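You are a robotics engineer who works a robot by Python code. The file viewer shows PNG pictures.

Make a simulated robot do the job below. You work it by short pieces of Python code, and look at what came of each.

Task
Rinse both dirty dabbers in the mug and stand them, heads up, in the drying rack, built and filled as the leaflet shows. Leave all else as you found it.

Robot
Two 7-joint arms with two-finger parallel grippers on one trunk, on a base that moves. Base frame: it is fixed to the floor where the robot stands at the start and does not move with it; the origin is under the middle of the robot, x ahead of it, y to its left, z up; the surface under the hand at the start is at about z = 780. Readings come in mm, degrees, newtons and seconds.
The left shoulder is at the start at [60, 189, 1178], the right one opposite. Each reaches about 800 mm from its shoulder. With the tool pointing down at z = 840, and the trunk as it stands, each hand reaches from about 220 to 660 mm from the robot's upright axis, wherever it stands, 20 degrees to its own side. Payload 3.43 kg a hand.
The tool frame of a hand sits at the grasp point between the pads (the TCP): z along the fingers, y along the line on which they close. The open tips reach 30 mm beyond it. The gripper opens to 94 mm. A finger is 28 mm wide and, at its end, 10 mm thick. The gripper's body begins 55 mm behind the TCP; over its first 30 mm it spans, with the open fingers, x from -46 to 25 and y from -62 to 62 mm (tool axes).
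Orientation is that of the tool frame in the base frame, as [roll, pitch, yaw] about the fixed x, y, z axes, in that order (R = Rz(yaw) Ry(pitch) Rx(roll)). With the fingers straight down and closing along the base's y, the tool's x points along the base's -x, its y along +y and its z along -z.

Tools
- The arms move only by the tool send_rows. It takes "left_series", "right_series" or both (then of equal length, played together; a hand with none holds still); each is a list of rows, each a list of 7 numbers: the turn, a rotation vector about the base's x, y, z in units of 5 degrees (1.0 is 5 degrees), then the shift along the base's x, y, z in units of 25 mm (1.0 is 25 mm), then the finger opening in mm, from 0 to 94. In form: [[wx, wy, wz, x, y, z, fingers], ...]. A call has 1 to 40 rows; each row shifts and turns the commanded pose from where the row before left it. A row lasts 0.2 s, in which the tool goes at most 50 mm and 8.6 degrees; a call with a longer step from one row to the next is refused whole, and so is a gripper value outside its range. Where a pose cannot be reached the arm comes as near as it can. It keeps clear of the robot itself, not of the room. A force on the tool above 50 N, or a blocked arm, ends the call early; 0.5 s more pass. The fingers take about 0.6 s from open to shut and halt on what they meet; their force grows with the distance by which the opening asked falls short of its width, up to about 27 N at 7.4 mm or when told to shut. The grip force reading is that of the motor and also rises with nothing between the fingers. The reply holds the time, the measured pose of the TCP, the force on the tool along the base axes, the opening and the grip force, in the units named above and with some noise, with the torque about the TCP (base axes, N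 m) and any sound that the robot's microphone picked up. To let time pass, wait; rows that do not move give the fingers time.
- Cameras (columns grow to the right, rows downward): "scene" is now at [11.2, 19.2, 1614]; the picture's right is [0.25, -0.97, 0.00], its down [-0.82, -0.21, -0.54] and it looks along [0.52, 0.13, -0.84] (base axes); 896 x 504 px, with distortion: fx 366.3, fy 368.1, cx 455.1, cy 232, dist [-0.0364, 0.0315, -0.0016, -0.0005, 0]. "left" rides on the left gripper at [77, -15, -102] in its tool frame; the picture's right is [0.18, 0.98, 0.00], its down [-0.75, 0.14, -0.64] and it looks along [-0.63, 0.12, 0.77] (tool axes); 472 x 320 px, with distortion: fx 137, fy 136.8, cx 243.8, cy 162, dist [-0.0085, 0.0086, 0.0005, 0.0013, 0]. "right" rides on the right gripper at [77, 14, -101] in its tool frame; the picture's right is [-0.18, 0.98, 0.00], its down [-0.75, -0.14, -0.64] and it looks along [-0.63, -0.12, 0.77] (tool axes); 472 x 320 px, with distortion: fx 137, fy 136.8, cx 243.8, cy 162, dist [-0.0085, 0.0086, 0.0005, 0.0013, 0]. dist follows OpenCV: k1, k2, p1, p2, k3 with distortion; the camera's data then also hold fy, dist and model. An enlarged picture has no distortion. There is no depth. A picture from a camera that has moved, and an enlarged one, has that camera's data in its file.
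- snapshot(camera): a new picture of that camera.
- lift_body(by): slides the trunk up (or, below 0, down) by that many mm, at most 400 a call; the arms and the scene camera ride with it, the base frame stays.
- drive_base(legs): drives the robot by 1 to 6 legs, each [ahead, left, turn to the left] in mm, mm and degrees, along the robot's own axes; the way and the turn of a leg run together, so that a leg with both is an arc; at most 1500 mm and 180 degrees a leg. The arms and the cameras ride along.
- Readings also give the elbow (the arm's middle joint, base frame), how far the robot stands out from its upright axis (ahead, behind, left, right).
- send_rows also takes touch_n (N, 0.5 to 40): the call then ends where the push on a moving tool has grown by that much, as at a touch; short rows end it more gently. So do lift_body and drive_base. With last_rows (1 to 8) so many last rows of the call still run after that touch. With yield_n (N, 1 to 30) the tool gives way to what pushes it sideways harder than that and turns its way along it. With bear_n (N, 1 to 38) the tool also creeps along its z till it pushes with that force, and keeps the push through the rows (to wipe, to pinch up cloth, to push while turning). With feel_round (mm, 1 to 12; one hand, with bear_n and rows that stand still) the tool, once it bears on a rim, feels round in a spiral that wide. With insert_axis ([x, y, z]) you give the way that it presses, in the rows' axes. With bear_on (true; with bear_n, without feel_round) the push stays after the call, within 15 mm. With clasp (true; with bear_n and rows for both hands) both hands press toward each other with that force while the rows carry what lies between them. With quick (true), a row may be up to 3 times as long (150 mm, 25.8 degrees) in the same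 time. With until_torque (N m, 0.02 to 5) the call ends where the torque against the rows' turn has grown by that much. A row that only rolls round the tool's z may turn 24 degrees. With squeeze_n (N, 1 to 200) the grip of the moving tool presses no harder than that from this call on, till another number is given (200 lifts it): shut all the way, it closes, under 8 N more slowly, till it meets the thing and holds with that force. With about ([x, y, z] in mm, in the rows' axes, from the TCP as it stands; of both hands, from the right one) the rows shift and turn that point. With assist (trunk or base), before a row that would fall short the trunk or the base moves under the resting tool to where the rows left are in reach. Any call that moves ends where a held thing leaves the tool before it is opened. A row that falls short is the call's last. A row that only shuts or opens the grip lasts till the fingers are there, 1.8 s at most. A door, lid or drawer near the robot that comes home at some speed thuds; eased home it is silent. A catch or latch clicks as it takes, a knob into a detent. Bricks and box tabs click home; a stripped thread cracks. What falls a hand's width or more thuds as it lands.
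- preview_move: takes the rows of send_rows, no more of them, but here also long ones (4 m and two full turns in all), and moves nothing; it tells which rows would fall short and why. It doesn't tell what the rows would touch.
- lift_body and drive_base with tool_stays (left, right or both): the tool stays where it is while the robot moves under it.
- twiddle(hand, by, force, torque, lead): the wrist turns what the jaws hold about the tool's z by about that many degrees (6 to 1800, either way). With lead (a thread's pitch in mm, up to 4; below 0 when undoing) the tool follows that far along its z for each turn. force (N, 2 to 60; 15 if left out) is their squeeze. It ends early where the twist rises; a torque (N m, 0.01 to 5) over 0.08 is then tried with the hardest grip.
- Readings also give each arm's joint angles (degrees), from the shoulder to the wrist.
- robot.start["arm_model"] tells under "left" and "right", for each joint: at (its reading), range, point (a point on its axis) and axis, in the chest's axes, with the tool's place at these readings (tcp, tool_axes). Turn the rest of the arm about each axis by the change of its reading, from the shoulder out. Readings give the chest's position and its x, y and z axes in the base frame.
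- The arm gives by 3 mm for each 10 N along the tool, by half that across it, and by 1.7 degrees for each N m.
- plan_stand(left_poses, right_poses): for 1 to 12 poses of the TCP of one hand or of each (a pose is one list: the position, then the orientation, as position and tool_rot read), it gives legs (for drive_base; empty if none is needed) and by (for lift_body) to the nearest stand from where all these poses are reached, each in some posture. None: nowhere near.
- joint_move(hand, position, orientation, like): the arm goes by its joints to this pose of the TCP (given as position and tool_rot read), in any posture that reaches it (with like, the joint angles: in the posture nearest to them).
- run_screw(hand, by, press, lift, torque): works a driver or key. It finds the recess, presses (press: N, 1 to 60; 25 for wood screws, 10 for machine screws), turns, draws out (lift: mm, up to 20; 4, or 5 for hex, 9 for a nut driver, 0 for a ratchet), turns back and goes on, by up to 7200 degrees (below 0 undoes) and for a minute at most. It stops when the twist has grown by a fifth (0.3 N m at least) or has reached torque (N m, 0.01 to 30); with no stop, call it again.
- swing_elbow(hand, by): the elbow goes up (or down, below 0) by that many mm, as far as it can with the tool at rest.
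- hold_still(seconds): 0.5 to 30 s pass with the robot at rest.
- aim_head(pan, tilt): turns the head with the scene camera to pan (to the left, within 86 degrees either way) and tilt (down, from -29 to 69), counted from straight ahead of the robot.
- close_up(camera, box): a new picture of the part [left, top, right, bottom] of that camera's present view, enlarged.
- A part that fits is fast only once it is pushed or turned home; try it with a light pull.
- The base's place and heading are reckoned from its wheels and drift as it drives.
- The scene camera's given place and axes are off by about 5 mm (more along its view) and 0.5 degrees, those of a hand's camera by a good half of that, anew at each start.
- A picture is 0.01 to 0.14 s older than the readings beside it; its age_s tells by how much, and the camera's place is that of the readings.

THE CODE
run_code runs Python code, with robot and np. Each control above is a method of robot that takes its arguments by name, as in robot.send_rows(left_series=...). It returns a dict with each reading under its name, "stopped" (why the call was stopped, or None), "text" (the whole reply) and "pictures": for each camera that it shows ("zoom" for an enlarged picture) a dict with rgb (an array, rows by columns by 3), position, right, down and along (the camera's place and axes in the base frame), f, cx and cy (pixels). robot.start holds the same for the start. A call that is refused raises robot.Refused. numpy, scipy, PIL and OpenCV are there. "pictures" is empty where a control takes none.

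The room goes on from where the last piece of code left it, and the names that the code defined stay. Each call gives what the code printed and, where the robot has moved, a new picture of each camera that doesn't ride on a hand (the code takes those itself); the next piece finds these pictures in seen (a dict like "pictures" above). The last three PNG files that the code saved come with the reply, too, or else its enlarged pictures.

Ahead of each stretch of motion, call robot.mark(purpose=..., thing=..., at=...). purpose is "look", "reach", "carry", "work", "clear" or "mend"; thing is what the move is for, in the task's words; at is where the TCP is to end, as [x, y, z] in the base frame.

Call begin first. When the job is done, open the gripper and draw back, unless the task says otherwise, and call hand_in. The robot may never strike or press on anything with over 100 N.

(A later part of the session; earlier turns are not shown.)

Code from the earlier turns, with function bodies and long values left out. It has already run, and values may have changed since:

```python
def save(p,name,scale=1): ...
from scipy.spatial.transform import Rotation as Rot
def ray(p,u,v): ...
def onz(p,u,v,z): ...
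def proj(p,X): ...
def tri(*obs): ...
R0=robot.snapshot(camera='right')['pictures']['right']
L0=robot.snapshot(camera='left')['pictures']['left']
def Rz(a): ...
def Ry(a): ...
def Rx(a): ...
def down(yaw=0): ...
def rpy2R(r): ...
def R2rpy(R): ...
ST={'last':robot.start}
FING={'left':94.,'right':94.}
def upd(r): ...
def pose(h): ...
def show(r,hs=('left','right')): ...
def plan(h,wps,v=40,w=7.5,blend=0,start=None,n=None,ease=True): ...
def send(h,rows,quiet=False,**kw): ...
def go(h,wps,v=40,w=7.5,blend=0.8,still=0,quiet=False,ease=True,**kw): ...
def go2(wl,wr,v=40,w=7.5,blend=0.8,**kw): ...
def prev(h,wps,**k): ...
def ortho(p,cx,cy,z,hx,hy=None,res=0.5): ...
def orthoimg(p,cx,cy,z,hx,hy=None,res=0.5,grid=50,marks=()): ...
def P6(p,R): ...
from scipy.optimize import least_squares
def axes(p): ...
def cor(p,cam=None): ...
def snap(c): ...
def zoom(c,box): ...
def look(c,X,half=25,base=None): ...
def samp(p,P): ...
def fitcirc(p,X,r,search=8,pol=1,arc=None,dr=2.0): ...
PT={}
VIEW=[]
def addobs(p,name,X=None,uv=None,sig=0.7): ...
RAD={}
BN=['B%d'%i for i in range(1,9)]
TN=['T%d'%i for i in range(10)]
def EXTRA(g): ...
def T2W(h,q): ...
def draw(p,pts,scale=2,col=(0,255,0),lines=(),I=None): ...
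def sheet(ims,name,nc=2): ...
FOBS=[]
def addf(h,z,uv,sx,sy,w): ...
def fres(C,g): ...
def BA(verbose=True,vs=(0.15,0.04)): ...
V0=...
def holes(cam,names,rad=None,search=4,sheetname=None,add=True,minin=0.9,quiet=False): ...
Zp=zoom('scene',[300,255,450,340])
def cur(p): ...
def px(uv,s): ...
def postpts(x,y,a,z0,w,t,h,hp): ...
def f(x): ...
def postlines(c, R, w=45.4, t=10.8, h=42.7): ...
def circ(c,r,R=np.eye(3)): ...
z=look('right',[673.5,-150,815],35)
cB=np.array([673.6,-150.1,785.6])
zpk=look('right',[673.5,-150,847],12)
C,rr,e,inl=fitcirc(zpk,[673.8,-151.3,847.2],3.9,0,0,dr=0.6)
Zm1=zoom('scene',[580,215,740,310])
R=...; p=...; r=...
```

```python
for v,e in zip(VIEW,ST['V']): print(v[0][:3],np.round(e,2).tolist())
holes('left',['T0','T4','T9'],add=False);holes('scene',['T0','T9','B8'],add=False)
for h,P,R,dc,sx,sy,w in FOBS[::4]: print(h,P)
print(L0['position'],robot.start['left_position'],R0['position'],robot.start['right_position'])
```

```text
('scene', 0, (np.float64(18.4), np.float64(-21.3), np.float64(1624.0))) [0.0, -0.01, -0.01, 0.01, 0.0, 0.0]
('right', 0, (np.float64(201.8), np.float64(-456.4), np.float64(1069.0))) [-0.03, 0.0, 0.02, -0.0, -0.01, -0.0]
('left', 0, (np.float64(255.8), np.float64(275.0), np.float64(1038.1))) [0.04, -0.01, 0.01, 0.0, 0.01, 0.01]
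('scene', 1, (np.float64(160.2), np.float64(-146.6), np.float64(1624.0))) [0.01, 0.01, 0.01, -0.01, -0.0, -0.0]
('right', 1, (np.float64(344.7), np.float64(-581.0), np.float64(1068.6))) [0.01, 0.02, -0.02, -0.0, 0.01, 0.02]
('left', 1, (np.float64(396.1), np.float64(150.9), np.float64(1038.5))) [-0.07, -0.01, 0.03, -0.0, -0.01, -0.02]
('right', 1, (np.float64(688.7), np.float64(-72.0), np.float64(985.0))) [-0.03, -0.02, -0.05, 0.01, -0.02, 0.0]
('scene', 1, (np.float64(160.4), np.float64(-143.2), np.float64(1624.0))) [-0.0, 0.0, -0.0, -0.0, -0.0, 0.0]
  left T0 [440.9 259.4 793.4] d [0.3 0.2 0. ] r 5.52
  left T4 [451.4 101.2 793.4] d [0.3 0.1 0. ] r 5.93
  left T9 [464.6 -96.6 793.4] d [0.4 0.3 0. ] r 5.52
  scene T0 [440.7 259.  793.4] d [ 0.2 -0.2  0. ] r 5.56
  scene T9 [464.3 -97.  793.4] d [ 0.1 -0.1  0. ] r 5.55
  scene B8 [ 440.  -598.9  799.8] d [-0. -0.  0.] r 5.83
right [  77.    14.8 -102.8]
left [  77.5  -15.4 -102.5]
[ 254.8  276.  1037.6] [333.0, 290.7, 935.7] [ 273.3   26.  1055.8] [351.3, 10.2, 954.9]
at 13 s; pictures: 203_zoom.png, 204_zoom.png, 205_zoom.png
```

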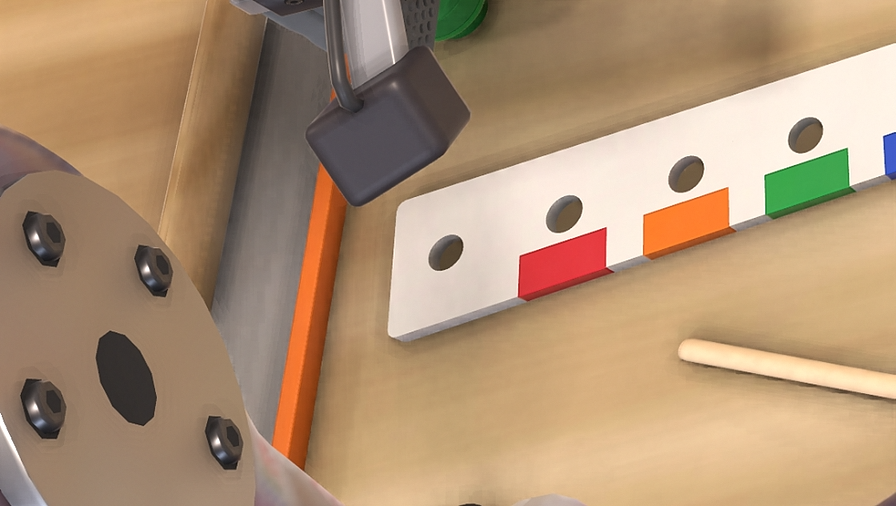

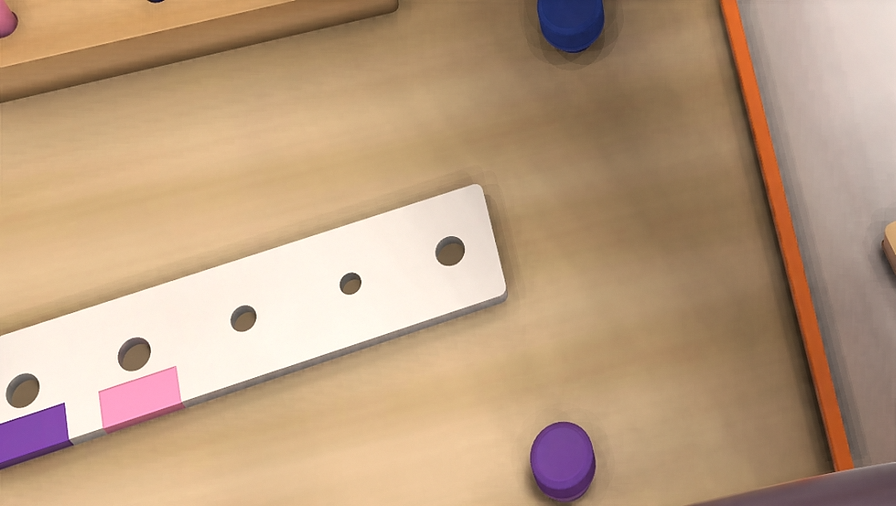

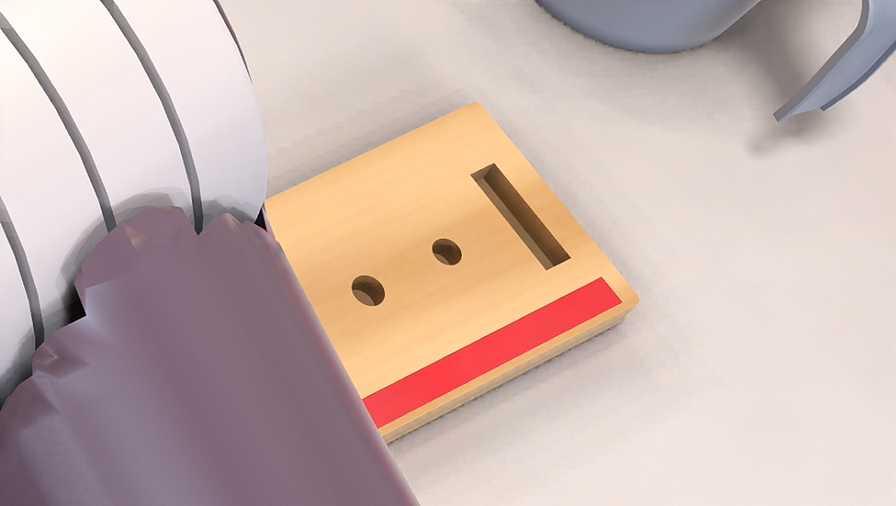

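```python
PREL={'right':np.array([77,14.2,-101.]),'left':np.array([77.2,-15,-102.])};RRL={'right':[FOBS[0][2]],'left':[FOBS[4][2]]}
for h,p0 in(('right',R0),('left',L0)): RRL[h].append(rpy2R(robot.start[h+'_tool_rot']).T@axes(p0))
def rpose(h):
    r=ST['last'];return np.array(r[h+'_position'],float),rpy2R(r[h+'_tool_rot'])
for h in RRL: RRL[h].append(rpose(h)[1].T@axes(snap(h)['raw']))
RREL={h:Rot.from_matrix(RRL[h]).mean().as_matrix() for h in RRL}
for h in RRL: print(h,[np.round(np.degrees(Rot.from_matrix(x@RREL[h].T).as_rotvec()),2).tolist() for x in RRL[h]])
FOBS[:]=[(h,PREL[h],RREL[h],dc,sx,sy,w) for h,P,R,dc,sx,sy,w in FOBS]
def pose(h):
    c=robot.snapshot(camera=h)['pictures'][h];R=axes(c)@RREL[h].T
    return np.array(c['position'])-R@PREL[h],R
def yawof(R): return np.degrees(np.arctan2(-R[1,0],-R[0,0]))
def pp(h):
    p,R=pose(h);print(h,'true',p,'yaw %.2f'%yawof(R),'z axis',np.round(np.degrees(R[:2,2]),2).tolist());return p,R
addobs(cor(zpk),'pegB',uv=proj(zpk,C),X=C,sig=3);addobs(cor(Zp),'pegB',uv=px((915,219),1.5),sig=1);addobs(cor(V0[0]),'pegB',uv=px((786,158),1.5),sig=1)
holes('left',TN,quiet=True);holes('scene',TN,quiet=True)
BA();print(PT['pegB'],PT['B1'],PT['T0']);pp('right')
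z=look('right',[673.5,-150,815],35);cB=PT['pegB']-[0,0,61.5]
draw(z,[],2.5,lines=postlines(cB,Rz(-1.5))+[circ(cB+[0,0,61.5],4.)]).save('a.png')
```

```text
right [[0.07, 0.01, 0.0], [-0.1, -0.01, 0.04], [0.03, 0.0, -0.04]]
left [[0.05, -0.05, 0.04], [0.09, -0.04, 0.01], [-0.14, 0.09, -0.04]]
scene [4.43, -0.5, -4.55, 0.12, 0.19, -0.22] +- [1.82, 2.18, 1.0, 0.14, 0.1, 0.06]
left [-0.66, 1.58, 3.9, -0.09, 0.27, -0.23] +- [0.25, 0.5, 0.72, 0.17, 0.07, 0.05]
right [3.25, -0.28, -7.87, 0.52, -0.48, 0.08] +- [0.23, 0.44, 0.72, 0.12, 0.05, 0.05]
FG [14.02, 0.71, 30.07] fres 2.0 stands {0: [-2.66, 2.98, -0.06]} rms mm 0.07 max 0.44 (6, 'pegB') cost 38 n 196
view rms 0.03 0.012
[ 673.7 -151.3  848.6] [ 390.4 -323.   801.2] [440.4 258.3 794.4]
right true [ 672.4 -148.7  884.1] yaw -91.66 z axis [0.07, -0.1]
at 13 s; pictures: a.png
```

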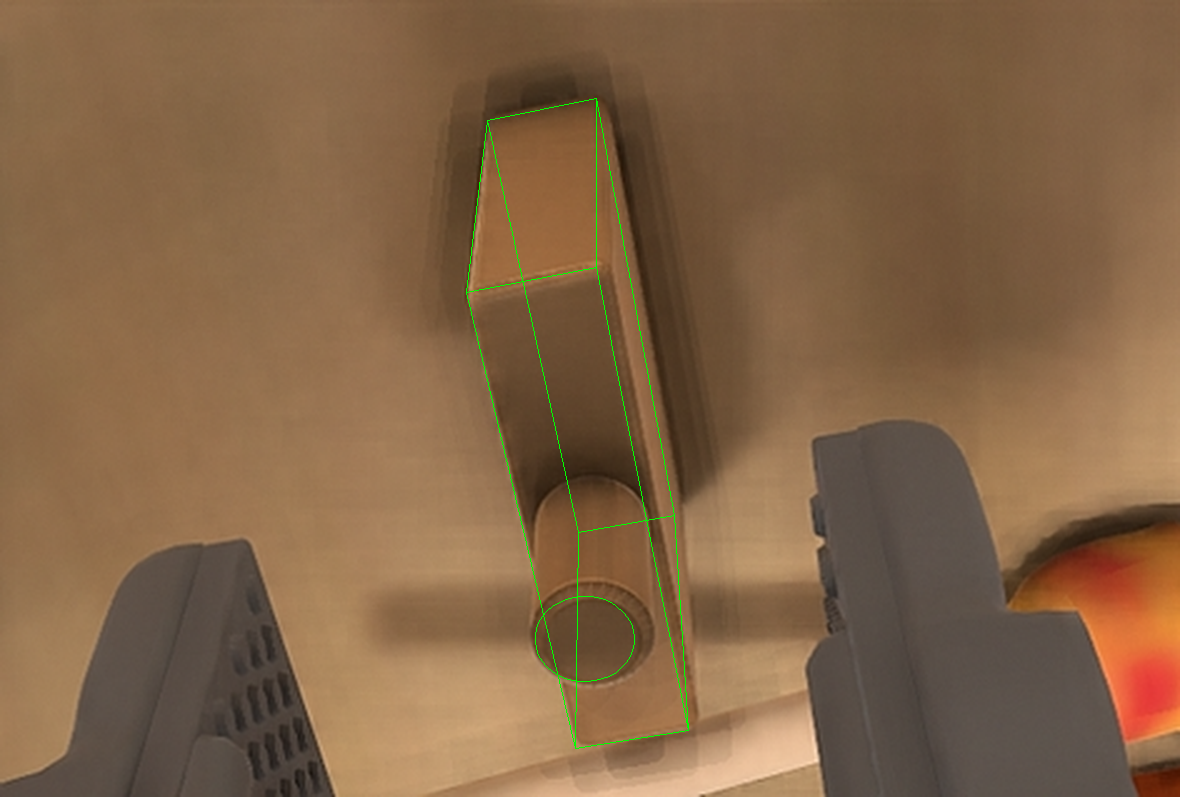

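```python
def grip(h,f=0,**kw): return send(h,[[0,0,0,0,0,0,float(f)]],**kw)
go('right',[([674.1,-151.3,840],down(-91.5),26)],v=20,still=1,quiet=True);pp('right')
grip('right');pg,Rg=pp('right')
z=look('right',[674,-151,812],35);cB=np.array([674.1,-151.3,787.2])
draw(z,[],2.5,lines=postlines(cB,Rz(-1.5),t=11.5)).save('a.png')
```

```text
right true [ 675.2 -150.5  842.1] yaw -91.68 z axis [-0.16, 0.09]
t 15.3 stopped: None
  right [674.1, -151.8, 841.2] [-179.6, 0.0, 88.2] F [-0.3, -0.3, -0.3] T [0.03, 0.0, -0.02] w 10.8 g 26.8 J [-18.5, 64.6, 14.5, 63.5, 0.1, 37.5, 110.4]
  > right joints allow a turn about the tool's z of: [60.0, -280.0]
right true [ 675.2 -151.2  842.2] yaw -91.67 z axis [-0.34, 0.04]
at 15 s; pictures: scene, a.png
```

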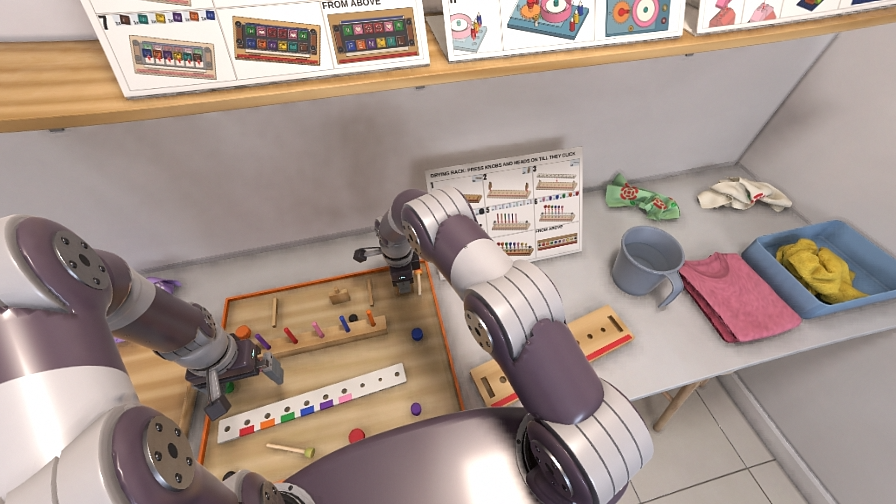

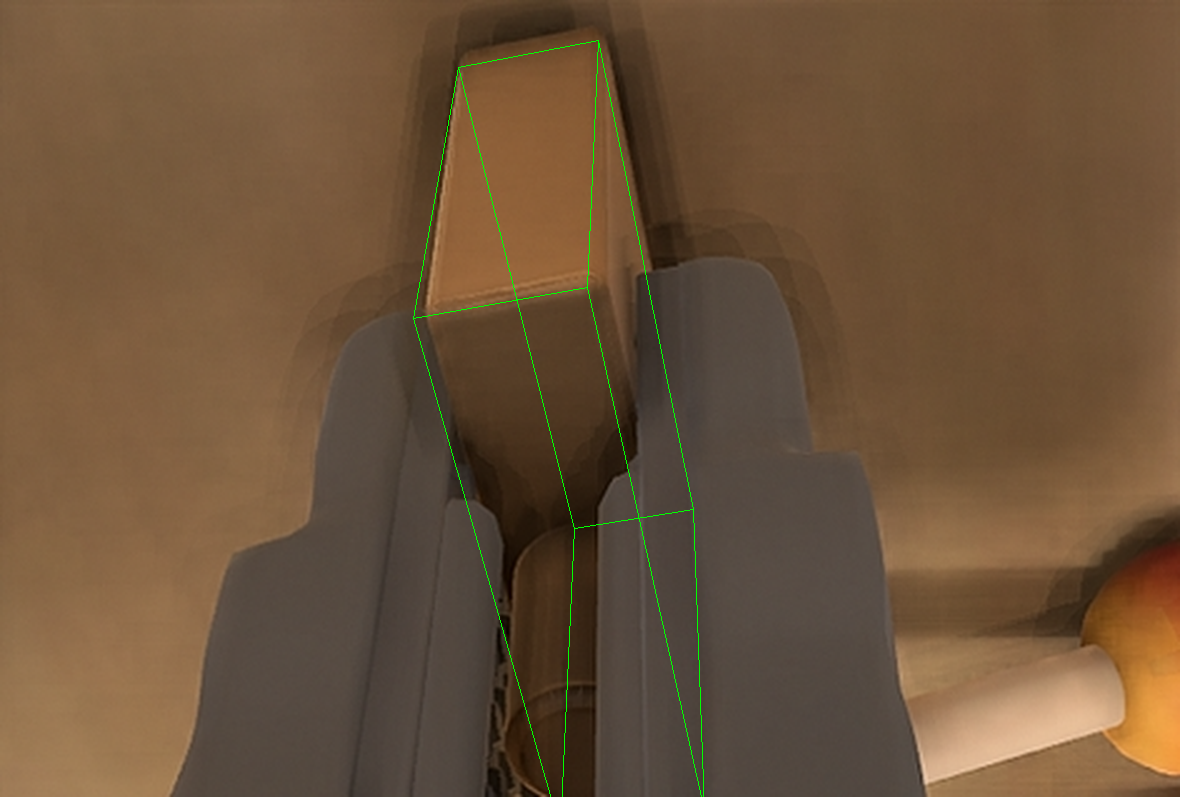

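```python
def rack():
    P=np.array([PT[n] for n in BN]);c=P.mean(0);d=P[-1]-P[0];d[2]=0;d/=np.linalg.norm(d)
    return c,d,np.degrees(np.arctan2(d[0],-d[1]))
c,d,RY=rack();SL=c-178*d;SR=c+178*d;print(SL,SR,RY)
robot.mark(purpose='carry',thing='post of the drying rack',at=[float(SR[0]),float(SR[1]),844])
go('right',[([674,-151,900],None),([600,-235,925],down(-65)),([SR[0]+10,SR[1]+40,900],down(RY)),([SR[0],SR[1],885],None),([SR[0],SR[1],866],None)],still=2);pp('right')
holes('right',BN);holes('scene',BN)
z=look('right',[SR[0],SR[1],805],35);save(z,'a.png',2.5);save(snap('right'),'b.png',2)
```

```text
[ 383.6 -285.6  801.2] [ 446.9 -635.9  801.2] 10.230810967425114
t 20.2 stopped: None
  right [446.8, -635.1, 865.9] [179.4, 0.0, -169.6] F [-1.1, -0.1, -0.4] T [-0.03, -0.02, -0.02] w 10.8 g 26.4 J [53.0, 43.7, 27.8, 86.4, 0.7, 22.5, -63.8]
  > right joints allow a turn about the tool's z of: [230.0, -110.0]
right true [ 447.7 -633.9  867.4] yaw 10.47 z axis [-0.14, 0.57]
  right B3 [ 404.8 -401.2  801.2] d [0.2 0.4 0. ] r 7.73
  right B4 [ 411.9 -440.4  801.2] d [0.3 0.6 0. ] r 7.74
  right B5 [ 419.  -479.7  801.2] d [0.2 0.7 0. ] r 7.74
  right B6 [ 426.1 -519.   801.2] d [0.2 0.8 0. ] r 7.75
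  right B7 [ 433.2 -558.3  801.2] d [0.2 0.9 0. ] r 6.56
  right B8 [ 440.3 -597.7  801.2] d [0.2 0.9 0. ] r 5.86
  scene B1 [ 390.5 -323.   801.2] d [ 0.1 -0.1  0. ] r 7.73
  scene B2 [ 397.5 -362.4  801.2] d [ 0. -0.  0.] r 7.73
  scene B3 [ 404.6 -401.8  801.2] d [ 0.1 -0.2  0. ] r 7.73
  scene B4 [ 411.8 -441.1  801.2] d [ 0.1 -0.1  0. ] r 7.73
  scene B5 [ 418.9 -480.5  801.2] d [ 0.1 -0.1  0. ] r 7.73
  scene B6 [ 425.9 -519.8  801.2] d [-0.1 -0.1  0. ] r 7.74
  scene B7 [ 433.  -559.2  801.2] d [-0.  -0.1  0. ] r 6.53
at 20 s; pictures: scene, a.png, b.png
```

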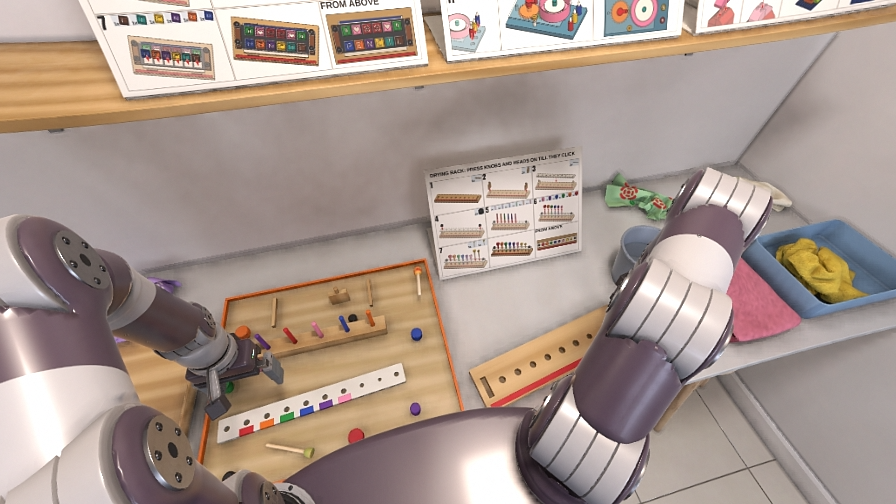

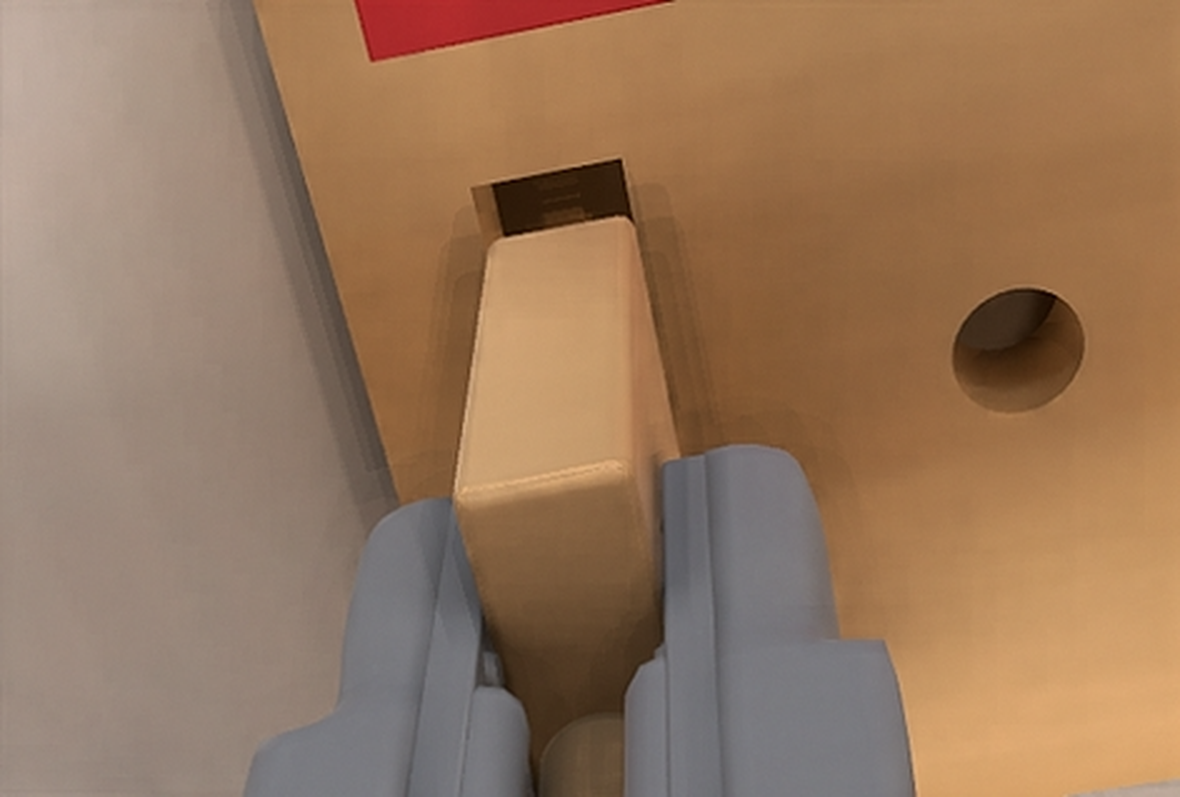

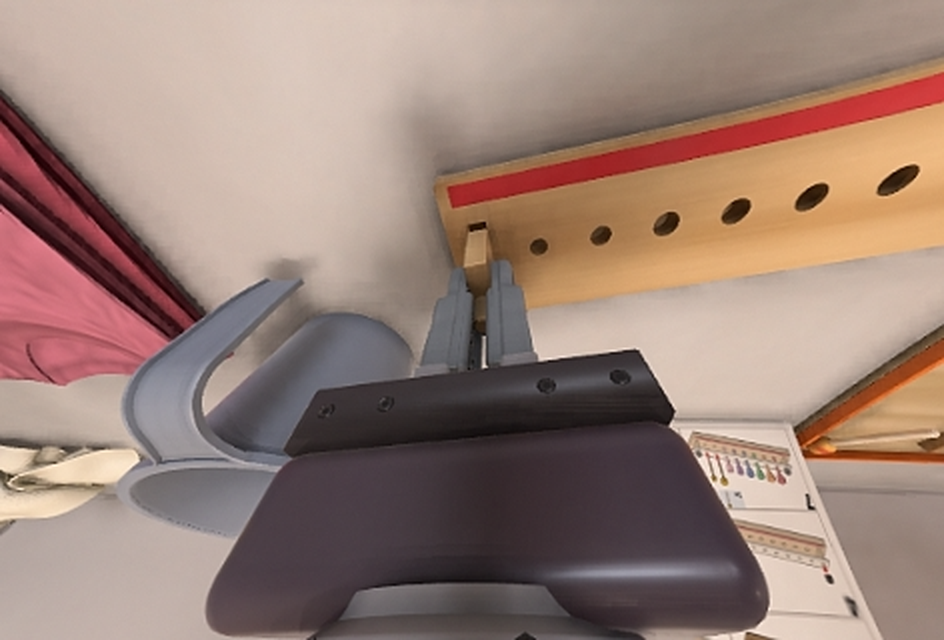

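```python
BA();c,d,RY=rack();SL=c-178*d;SR=c+178*d;print(SL,SR,RY)
z=cor(z);p,R=pp('right');QR=Rz(RY)
def rk(X): return (np.array(X)-c)@QR   # rack frame: x to the back, y to the left
def ontool(z,uv,pose_,tz):
    p,R=pose_;o,dd=ray(z,*uv);o=R.T@(o-p);dd=R.T@dd;return o+dd*(tz-o[2])/dd[2]
s1,s2=[onz(z,*px(u,2.5),c[2]) for u in((471,187),(622,158))];print('slot near corners',rk(s1),rk(s2))
for nm,us,tz in(('bottom',((489,239),(630,214)),55),('top',((455,492),(628,460)),55-42.7)):
    q=[ontool(z,px(u,2.5),(p,R),tz) for u in us];print(nm,q,[rk(p+R@x) for x in q])
print('tcp',rk(p),'tip',rk(p+R@[0,0,55]))
```

```text
scene [4.6, -0.07, -4.66, 0.15, 0.17, -0.2] +- [1.78, 2.13, 0.98, 0.14, 0.1, 0.05]
left [-0.65, 1.57, 3.76, -0.1, 0.26, -0.23] +- [0.25, 0.5, 0.7, 0.17, 0.07, 0.05]
right [3.12, -0.16, -8.0, 0.56, -0.44, 0.08] +- [0.22, 0.4, 0.69, 0.1, 0.05, 0.05]
FG [14.03, 0.75, 30.07] fres 2.0 stands {0: [-2.47, 2.95, -0.04]} rms mm 0.08 max 0.42 (6, 'pegB') cost 44 n 222
view rms 0.04 0.015
[ 383.5 -285.3  801.7] [ 446.7 -635.6  801.7] 10.226748087199256
right true [ 447.7 -633.9  867.4] yaw 10.47 z axis [-0.14, 0.57]
slot near corners [ -23.3 -183.9    0. ] [ -23.3 -170.9    0. ]
bottom [array([23.8, -6. , 55. ]), array([23.6,  5.6, 55. ])] [array([ -22.5, -182. ,   10.7]), array([ -22.4, -170.5,   10.8])]
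top [array([23.4, -5.7, 12.3]), array([23.5,  5.7, 12.3])] [array([ -22. , -182.1,   53.4]), array([ -22.2, -170.7,   53.5])]
tcp [   1.3 -176.5   65.8] tip [   1.3 -175.9   10.8]
at 20 s; pictures: none, as the robot has not moved
```

```python
def unrk(q): return c+QR@np.array(q,float)
def tipgo(h,tip,X,R,v=20,still=2,**kw):
    r=go(h,[(np.array(X)-R@tip,R)],v=v,still=still,quiet=True,**kw);p,Rn=pose(h)
    print(h,'tip(rack)',np.round(rk(p+Rn@tip),2).tolist(),'yaw %.2f'%yawof(Rn),'tilt',np.round(np.degrees(Rn[:2,2]),2).tolist(),'F',r[h+'_wrist_force'],'w',r[h+'_width'],'stop',r['stopped'],[l for l in r['text'].split('\n') if 'sound' in l or 'click' in l or 'heard' in l]);return p+Rn@tip
tipB=np.array([0.9,-0.2,55])
X=tipgo('right',tipB,unrk([0.1,-177.4,3]),down(RY),v=5)
```

```text
right tip(rack) [-1.63, -178.15, 1.24] yaw 10.49 tilt [0.14, -0.05] F [0.2, 0.1, 0.2] w 10.8 stop None []
at 22 s; pictures: scene
```

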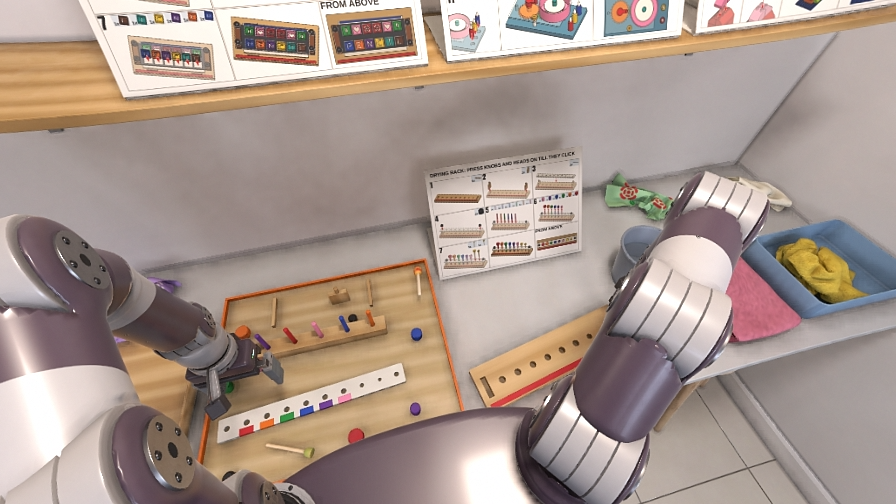

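```python
show(ST['last'],('right',));p,R=pp('right');print(ST['last']['chest position'],ST['last']['chest axes']);print('target tcp',unrk([0.1,-177.4,3])-down(RY)@tipB)
z=look('right',[SR[0],SR[1],805],25);save(z,'a.png',2.5)
```

```text
t 21.5 stopped: None
  right [446.3, -636.8, 857.5] [180.0, 0.0, -169.5] F [0.2, 0.1, 0.2] T [-0.02, 0.01, 0.02] w 10.8 g 27.0 J [53.2, 44.9, 28.2, 85.7, 0.3, 21.1, -63.7]
  > right joints allow a turn about the tool's z of: [230.0, -110.0]
right true [ 445.8 -635.6  857.9] yaw 10.49 z axis [0.14, -0.05]
[142.5, -124.9, 1177.9] [[1.0, 0.0031, -0.0012], [-0.0031, 1.0, 0.0008], [0.0012, -0.0008, 1.0]]
target tcp [ 447.5 -634.6  859.7]
at 22 s; pictures: a.png
```

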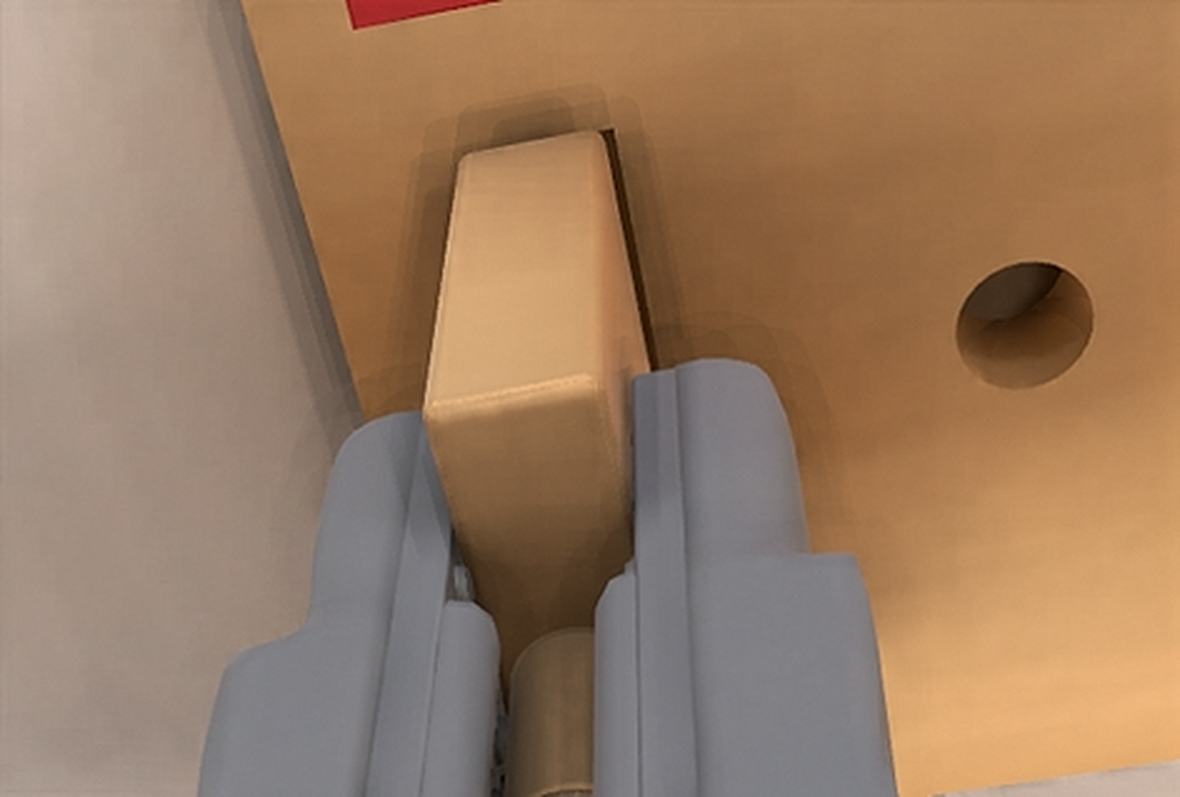

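```python
def nudge(h,dv,tip,n=1,still=2,**kw):
    dv=np.array(dv,float)/25/n;rows=[[0,0,0]+[float(x) for x in dv]+[FING[h]]]*n+[[0]*6+[FING[h]]]*still
    r=send(h,rows,quiet=True,**kw);p,Rn=pose(h)
    print(h,'tip(rack)',np.round(rk(p+Rn@tip),2).tolist(),'yaw %.2f'%yawof(Rn),'tilt',np.round(np.degrees(Rn[:2,2]),2).tolist(),'F',r[h+'_wrist_force'],'w',r[h+'_width'],'stop',r['stopped'],extra(r));return p+Rn@tip
def extra(r):
    out=[]
    for l in r['text'].split('\n'):
        k=l.split(':')[0]
        if not (k.startswith('left_') or k.startswith('right_') or 'joints allow' in k or k in('time_s','chest axes','stands out','head pan, tilt','trunk travel left (down, up)','chest position','robot x, y, heading')): out.append(l)
    return out
X=nudge('right',QR@[1.6,0.6,0],tipB)
```

```text
right tip(rack) [-0.06, -178.71, 1.16] yaw 10.50 tilt [0.08, -0.12] F [-0.2, -0.4, -0.9] w 10.8 stop None []
at 22 s; pictures: scene
```

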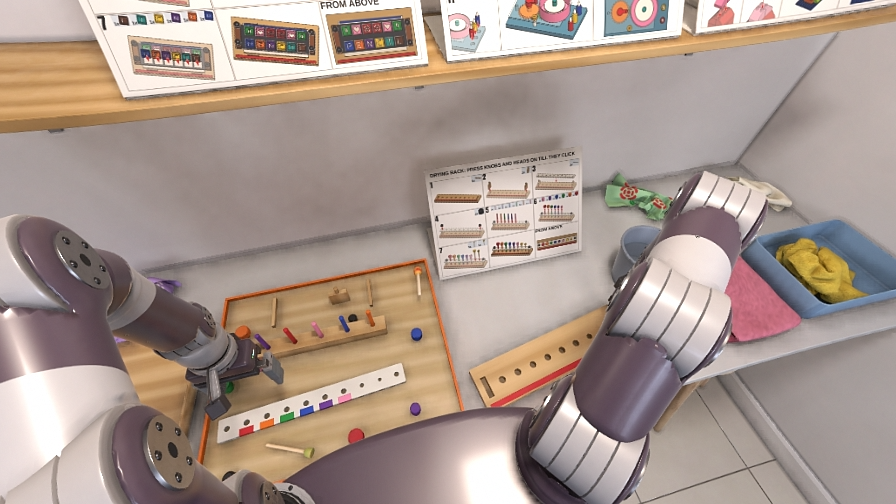

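```python
show(ST['last'],('right',))
X=nudge('right',QR@[0.1,1.3,0],tipB);show(ST['last'],('right',))
```

```text
t 22.2 stopped: None
  right [447.4, -636.2, 857.1] [180.0, 0.0, -169.5] F [-0.2, -0.4, -0.9] T [0.0, -0.01, -0.02] w 10.8 g 27.3 J [52.9, 45.1, 28.1, 85.5, 0.3, 21.2, -63.5]
  > right joints allow a turn about the tool's z of: [230.0, -110.0]
right tip(rack) [-0.0, -175.55, -0.19] yaw 10.49 tilt [0.12, 0.0] F [-0.8, 0.1, -0.4] w 10.8 stop None []
t 22.9 stopped: None
  right [448.5, -634.6, 857.1] [180.0, 0.0, -169.5] F [-0.8, 0.1, -0.4] T [-0.04, 0.01, 0.01] w 10.8 g 27.3 J [52.8, 44.9, 28.3, 85.7, 0.4, 21.0, -63.3]
  > right joints allow a turn about the tool's z of: [230.0, -110.0]
at 23 s; pictures: scene
```

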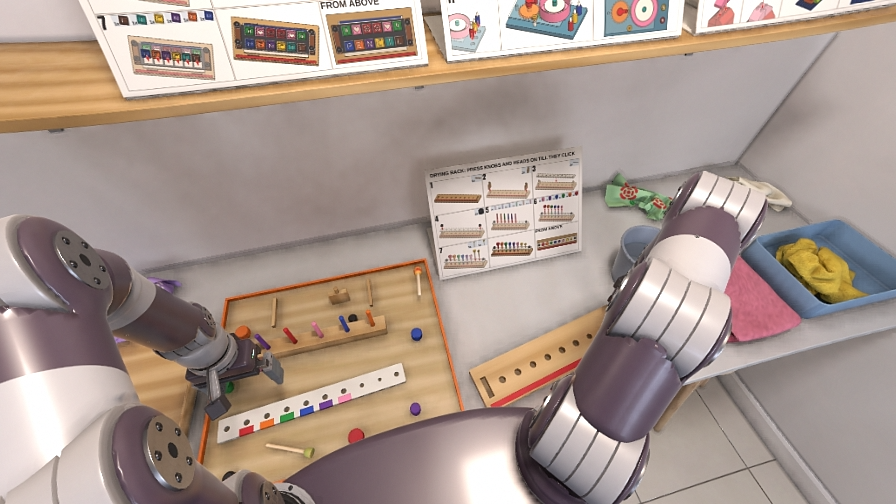

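```python
z_prev=z
holes('right',BN[3:],add=False)
C,r_,e,inl=fitcirc(z_prev,PT['B8'],5.86,4);print('earlier picture B8 d',C-PT['B8'],r_)
z=look('right',[SR[0],SR[1],805],25);save(z,'a.png',2.5)
```

```text
right B4 [ 409.7 -442.4  801.6] d [-1.8 -1.6  0. ] r 7.64
  right B5 [ 416.9 -481.2  801.6] d [-1.8 -1.   0. ] r 7.66
  right B6 [ 423.9 -520.   801.7] d [-1.8 -0.6  0. ] r 7.67
  right B7 [ 431.  -559.   801.7] d [-1.8 -0.2  0. ] r 6.49
  right B8 [ 438.1 -597.9  801.7] d [-1.8  0.1  0. ] r 5.81
earlier picture B8 d [-0.4 -0.3  0. ] 5.837830159344212
at 23 s; pictures: a.png
```

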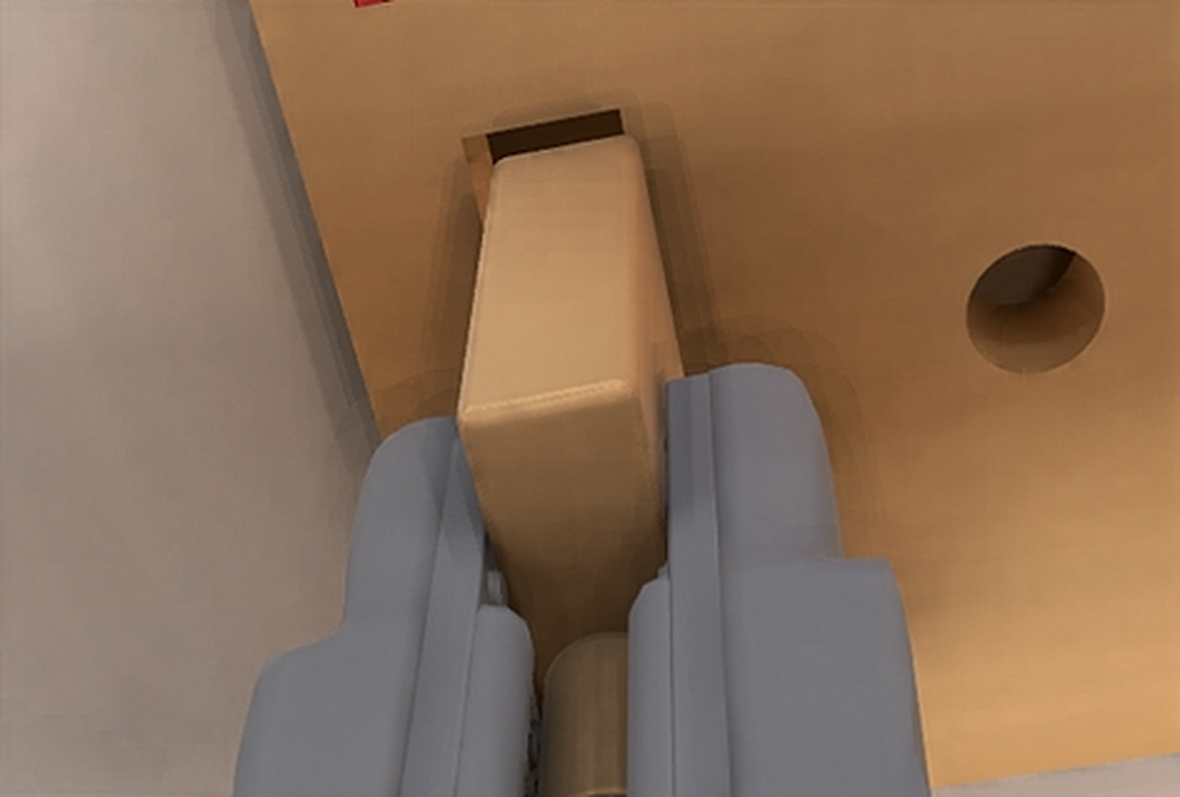

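```python
src=None
def EXTRA(g):
    r=[];pit=[]
    for ns in (BN,TN[1:9]):
        P=np.array([g(n) for n in ns]);k=np.arange(8)-3.5;m=P.mean(0);dd=(k[:,None]*(P-m)).sum(0)/(k*k).sum()
        r+=list((P-m-k[:,None]*dd).ravel()/0.05)+[dd[2]*7/0.1,(np.linalg.norm(dd)-40)/0.06];pit.append(np.linalg.norm(dd))
    r+=[(pit[0]-pit[1])/0.01,(g('T0')[2]-g('T1')[2])/.05,(g('T9')[2]-g('T8')[2])/.05]
    return np.array(r)
holes('right',BN,quiet=True)
BA(vs=(0.8,0.05))
for v,e in zip(VIEW,ST['V']): print(v[0][:2],v[1],np.round(e,2).tolist())
c,d,RY=rack();QR=Rz(RY);print(c,RY,np.linalg.norm(PT['B8']-PT['B1'])/7,PT['T0'],PT['pegB'],ST['sd']['B4'])
def shifted(z,dv):
    q=dict(z);q['position']=z['position']+dv;return q
def resect(cam,names,search=4,verbose=True):
    b=snap(cam);H,W=b['rgb'].shape[:2];ob=[]
    for n in names:
        X=PT[n];uv=proj(b,X)
        if not(8<uv[0]<W-8 and 8<uv[1]<H-8) or (X-b['position'])@b['along']<0: continue
        z=look(cam,X,15,b);C,r,e,inl=fitcirc(z,X,RAD[n],search)
        if inl>=.9 and abs(r-RAD[n])<.5: ob.append((n,X,(C-z['position'])/np.linalg.norm(C-z['position'])))
    def f(x):
        Q=Rot.from_rotvec(np.radians(x[3:])).as_matrix();r=[]
        for n,X,u in ob:
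            v=X-b['position']-x[:3];u=Q@u;r+=list((v-u*(v@u))/(0.04+0.0003*np.linalg.norm(v)))
        return np.array(r+list(x[:3]/0.9)+list(x[3:]/0.05))
    s=least_squares(f,np.zeros(6),loss='soft_l1',f_scale=2)
    if verbose: print(' resect',cam,[o[0] for o in ob],np.round(s.x,2).tolist(),'maxres %.1f'%abs(s.fun).max())
    return s.x[:3]
dv=resect('right',BN);p,R=pose('right');p=p+dv;z=shifted(cor(z),dv)
s1,s2=[onz(z,*px(u,2.5),c[2]) for u in((461,137),(620,109))];print('slot near corners',rk(s1),rk(s2))
for nm,us,tz in(('bottom',((494,161),(635,135)),55),('top',((459,412),(631,379)),55-42.7)):
    q=[ontool(z,px(u,2.5),(p,R),tz) for u in us];print(nm,q,[rk(p+R@x) for x in q])
print(p,ST['last']['right_position'])
```

```text
scene [3.61, -0.46, -3.31, 0.09, 0.21, -0.21] +- [1.38, 2.75, 1.5, 0.19, 0.08, 0.06]
left [-0.6, 1.44, 4.55, -0.1, 0.25, -0.21] +- [0.28, 0.64, 1.0, 0.22, 0.09, 0.06]
right [2.93, -0.44, -7.04, 0.5, -0.37, 0.12] +- [0.26, 0.52, 1.03, 0.16, 0.07, 0.06]
FG [13.96, 0.47, 30.05] fres 2.2 stands {0: [-2.49, 2.96, -0.06]} rms mm 0.05 max 0.27 (3, 'pegB') cost 39 n 234
view rms 0.35 0.01
('scene', 0) [  18.4  -21.3 1624. ] [0.07, -0.06, 0.06, -0.0, 0.0, -0.0]
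('right', 0) [ 201.8 -456.4 1069. ] [0.0, -0.49, 0.35, 0.01, -0.0, -0.02]
('left', 0) [ 255.8  275.  1038.1] [0.04, 0.01, 0.12, -0.0, 0.0, 0.01]
('scene', 1) [ 160.2 -146.6 1624. ] [0.09, 0.04, -0.01, 0.0, 0.0, 0.0]
('right', 1) [ 344.7 -581.  1068.6] [0.26, -0.36, 0.13, 0.01, -0.01, 0.02]
('left', 1) [ 396.1  150.9 1038.5] [-0.24, 0.15, 0.14, -0.0, 0.01, -0.02]
('right', 1) [688.7 -72.  985. ] [-0.72, -0.59, -0.66, 0.01, -0.02, 0.0]
('scene', 1) [ 160.4 -143.2 1624. ] [-0.01, -0.02, -0.04, -0.0, -0.0, 0.0]
('left', 1) [ 395.8  153.2 1038. ] [-0.14, -0.06, -0.18, 0.0, -0.0, -0.0]
('right', 1) [ 369.7 -634.9  968.6] [-0.42, -0.42, -0.01, 0.0, -0.0, -0.01]
('scene', 1) [ 159.2 -145.8 1624. ] [-0.01, 0.02, -0.05, -0.0, -0.0, -0.01]
('right', 1) [ 368.5 -632.9  957.3] [-0.46, 1.4, -0.14, -0.01, -0.0, 0.03]
[ 415.5 -460.3  800.4] 10.217538731999145 39.995371923486836 [440.8 258.3 794.1] [ 673.3 -150.9  848.4] [0.6 0.4 1. ]
 resect right ['B3', 'B4', 'B5', 'B6', 'B7', 'B8'] [0.95, -0.57, 1.09, 0.03, -0.0, -0.04] maxres 1.2
slot near corners [ -23.6 -184.6    0. ] [ -23.4 -171.6    0. ]
bottom [array([23.3, -5.9, 55. ]), array([23.2,  5.6, 55. ])] [array([ -21.9, -182.1,    2.1]), array([ -21.9, -170.6,    2.1])]
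top [array([23.2, -5.7, 12.3]), array([23.3,  5.6, 12.3])] [array([ -21.9, -181.9,   44.8]), array([ -22.1, -170.6,   44.8])]
[ 448.  -633.4  857.5] [448.5, -634.6, 857.1]
at 23 s; pictures: 297_zoom.png, 298_zoom.png, 299_zoom.png
```

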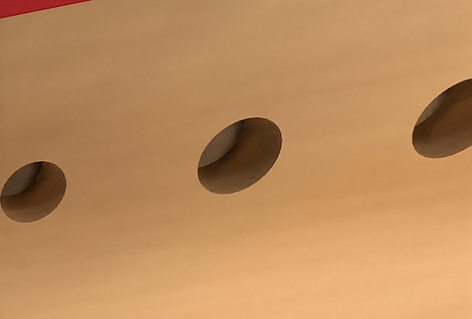

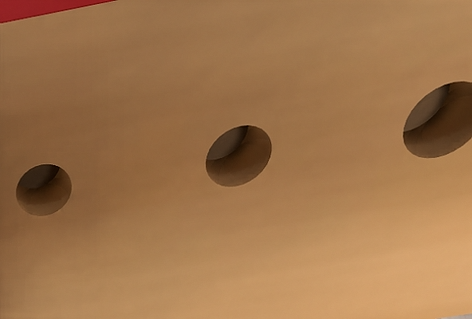

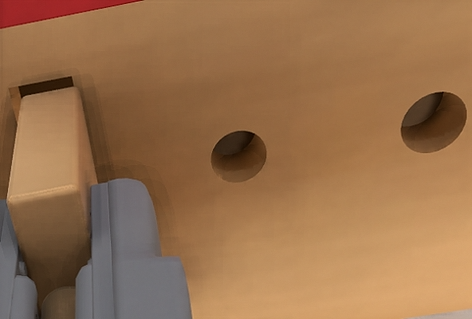

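```python
def rowsof(h,steps,f=None):
    rows=[]
    for dv,n in steps:
        rows+=[[0,0,0]+[float(x)/25/n for x in dv]+[FING[h] if f is None else f]]*n
    return rows
r=send('right',rowsof('right',[(QR@[-0.9,-1.75,0],1),([0,0,0],1),([0,0,-6],3),([0,0,-12],4)]),touch_n=5)
dv=resect('right',BN);p,R=pose('right');print('tip',rk(p+dv+R@tipB))
save(look('right',[SR[0],SR[1],805],25),'a.png',2)
```

```text
t 25.4 stopped: stopped in row 9 (right hand): the force on the tool changed by as much as was asked; the commanded pose now lies on the row's line, as far along as the tool got
  right [447.0, -636.6, 841.9] [-179.7, 0.0, -169.7] F [0.4, 1.8, 1.0] T [0.03, -0.08, 0.0] w 10.8 g 27.0 J [53.0, 47.3, 28.7, 84.1, 0.0, 19.5, -63.1]
  > right joints allow a turn about the tool's z of: [230.0, -110.0]
  > stopped in row 9 (right hand): the force on the tool changed by as much as was asked; the commanded pose now lies on the row's line, as far along as the tool got
 resect right ['B4', 'B5', 'B6', 'B7', 'B8'] [-0.84, 0.32, -0.09, 0.0, 0.01, 0.01] maxres 0.9
tip [  -0.8 -178.5  -13.2]
at 25 s; pictures: scene, a.png
```

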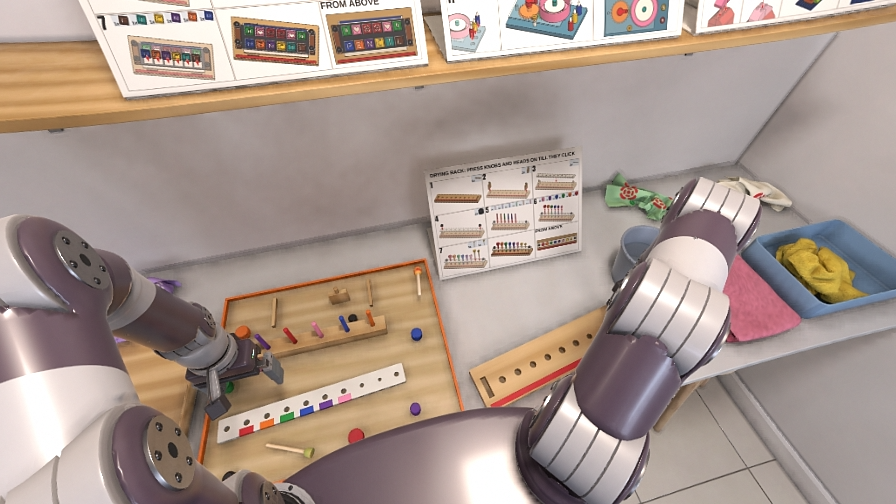

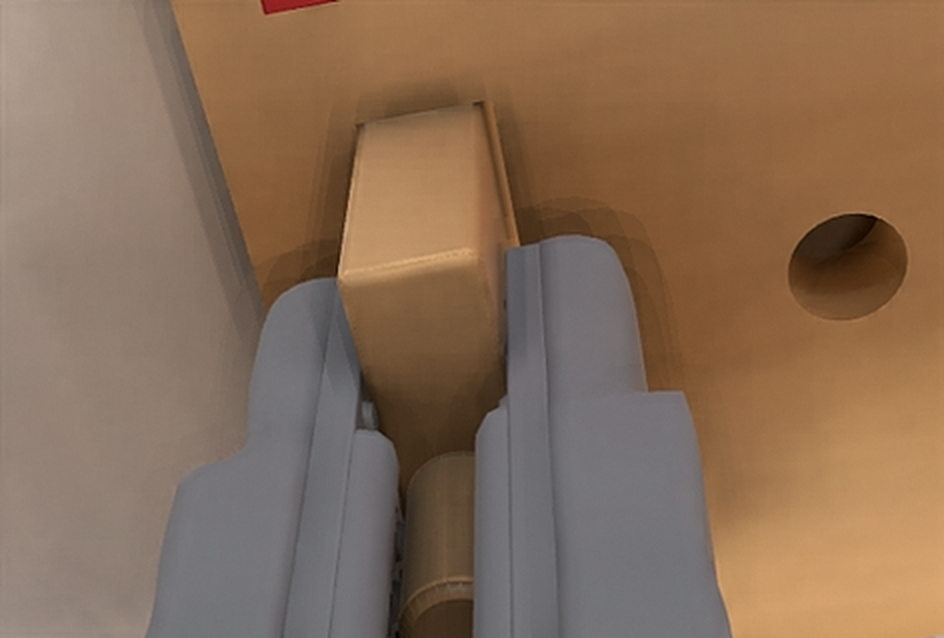

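```python
robot.mark(purpose='clear',thing='post of the drying rack',at=[450,-636,925])
grip('right',30,quiet=True)
robot.mark(purpose='reach',thing='second post of the drying rack',at=[688.3,13,841])
go2([([560,90,945],down(45),60),([670,22,940],down(88),42),([688.3,13,915],down(91.8),40),([688.3,13,885],None,40)],[([447,-636,885],None,30),([450,-636,930],None,50)])
holes('right',BN,quiet=True);holes('scene',BN+TN,quiet=True);holes('left',TN,quiet=True)
z=look('left',[688.3,13,815],35);cA=np.array([688.3,13,786.8])
draw(z,[],2.5,lines=postlines(cA,Rz(1.8),t=11.6)+[circ(cA+[0,0,61.5],4.)]).save('a.png');zA=z
FZ2={}
ims=[]
for h in ('right','left'):
    FZ2[h]=look(h,T2W(h,[0,0,25]),38);ims.append(draw(FZ2[h],[],2))
sheet(ims,'b.png')
```

```text
t 30.2 stopped: None
  left [689.4, 14.3, 884.3] [-179.9, 0.3, -88.2] F [-0.2, 0.2, -0.4] T [0.01, 0.0, -0.01] w 40.0 g 0.1 J [-6.0, 53.3, 23.0, 64.2, -0.2, 39.4, 97.7]
  right [449.8, -637.4, 929.7] [-179.7, 0.0, -169.8] F [0.2, 0.2, 0.1] T [0.0, 0.03, -0.02] w 49.8 g 0.0 J [52.8, 34.6, 25.8, 91.0, -0.3, 28.3, -62.6]
  > left joints allow a turn about the tool's z of: [270.0, -70.0]
  > right joints allow a turn about the tool's z of: [230.0, -110.0]
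at 30 s; pictures: scene, a.png, b.png
```

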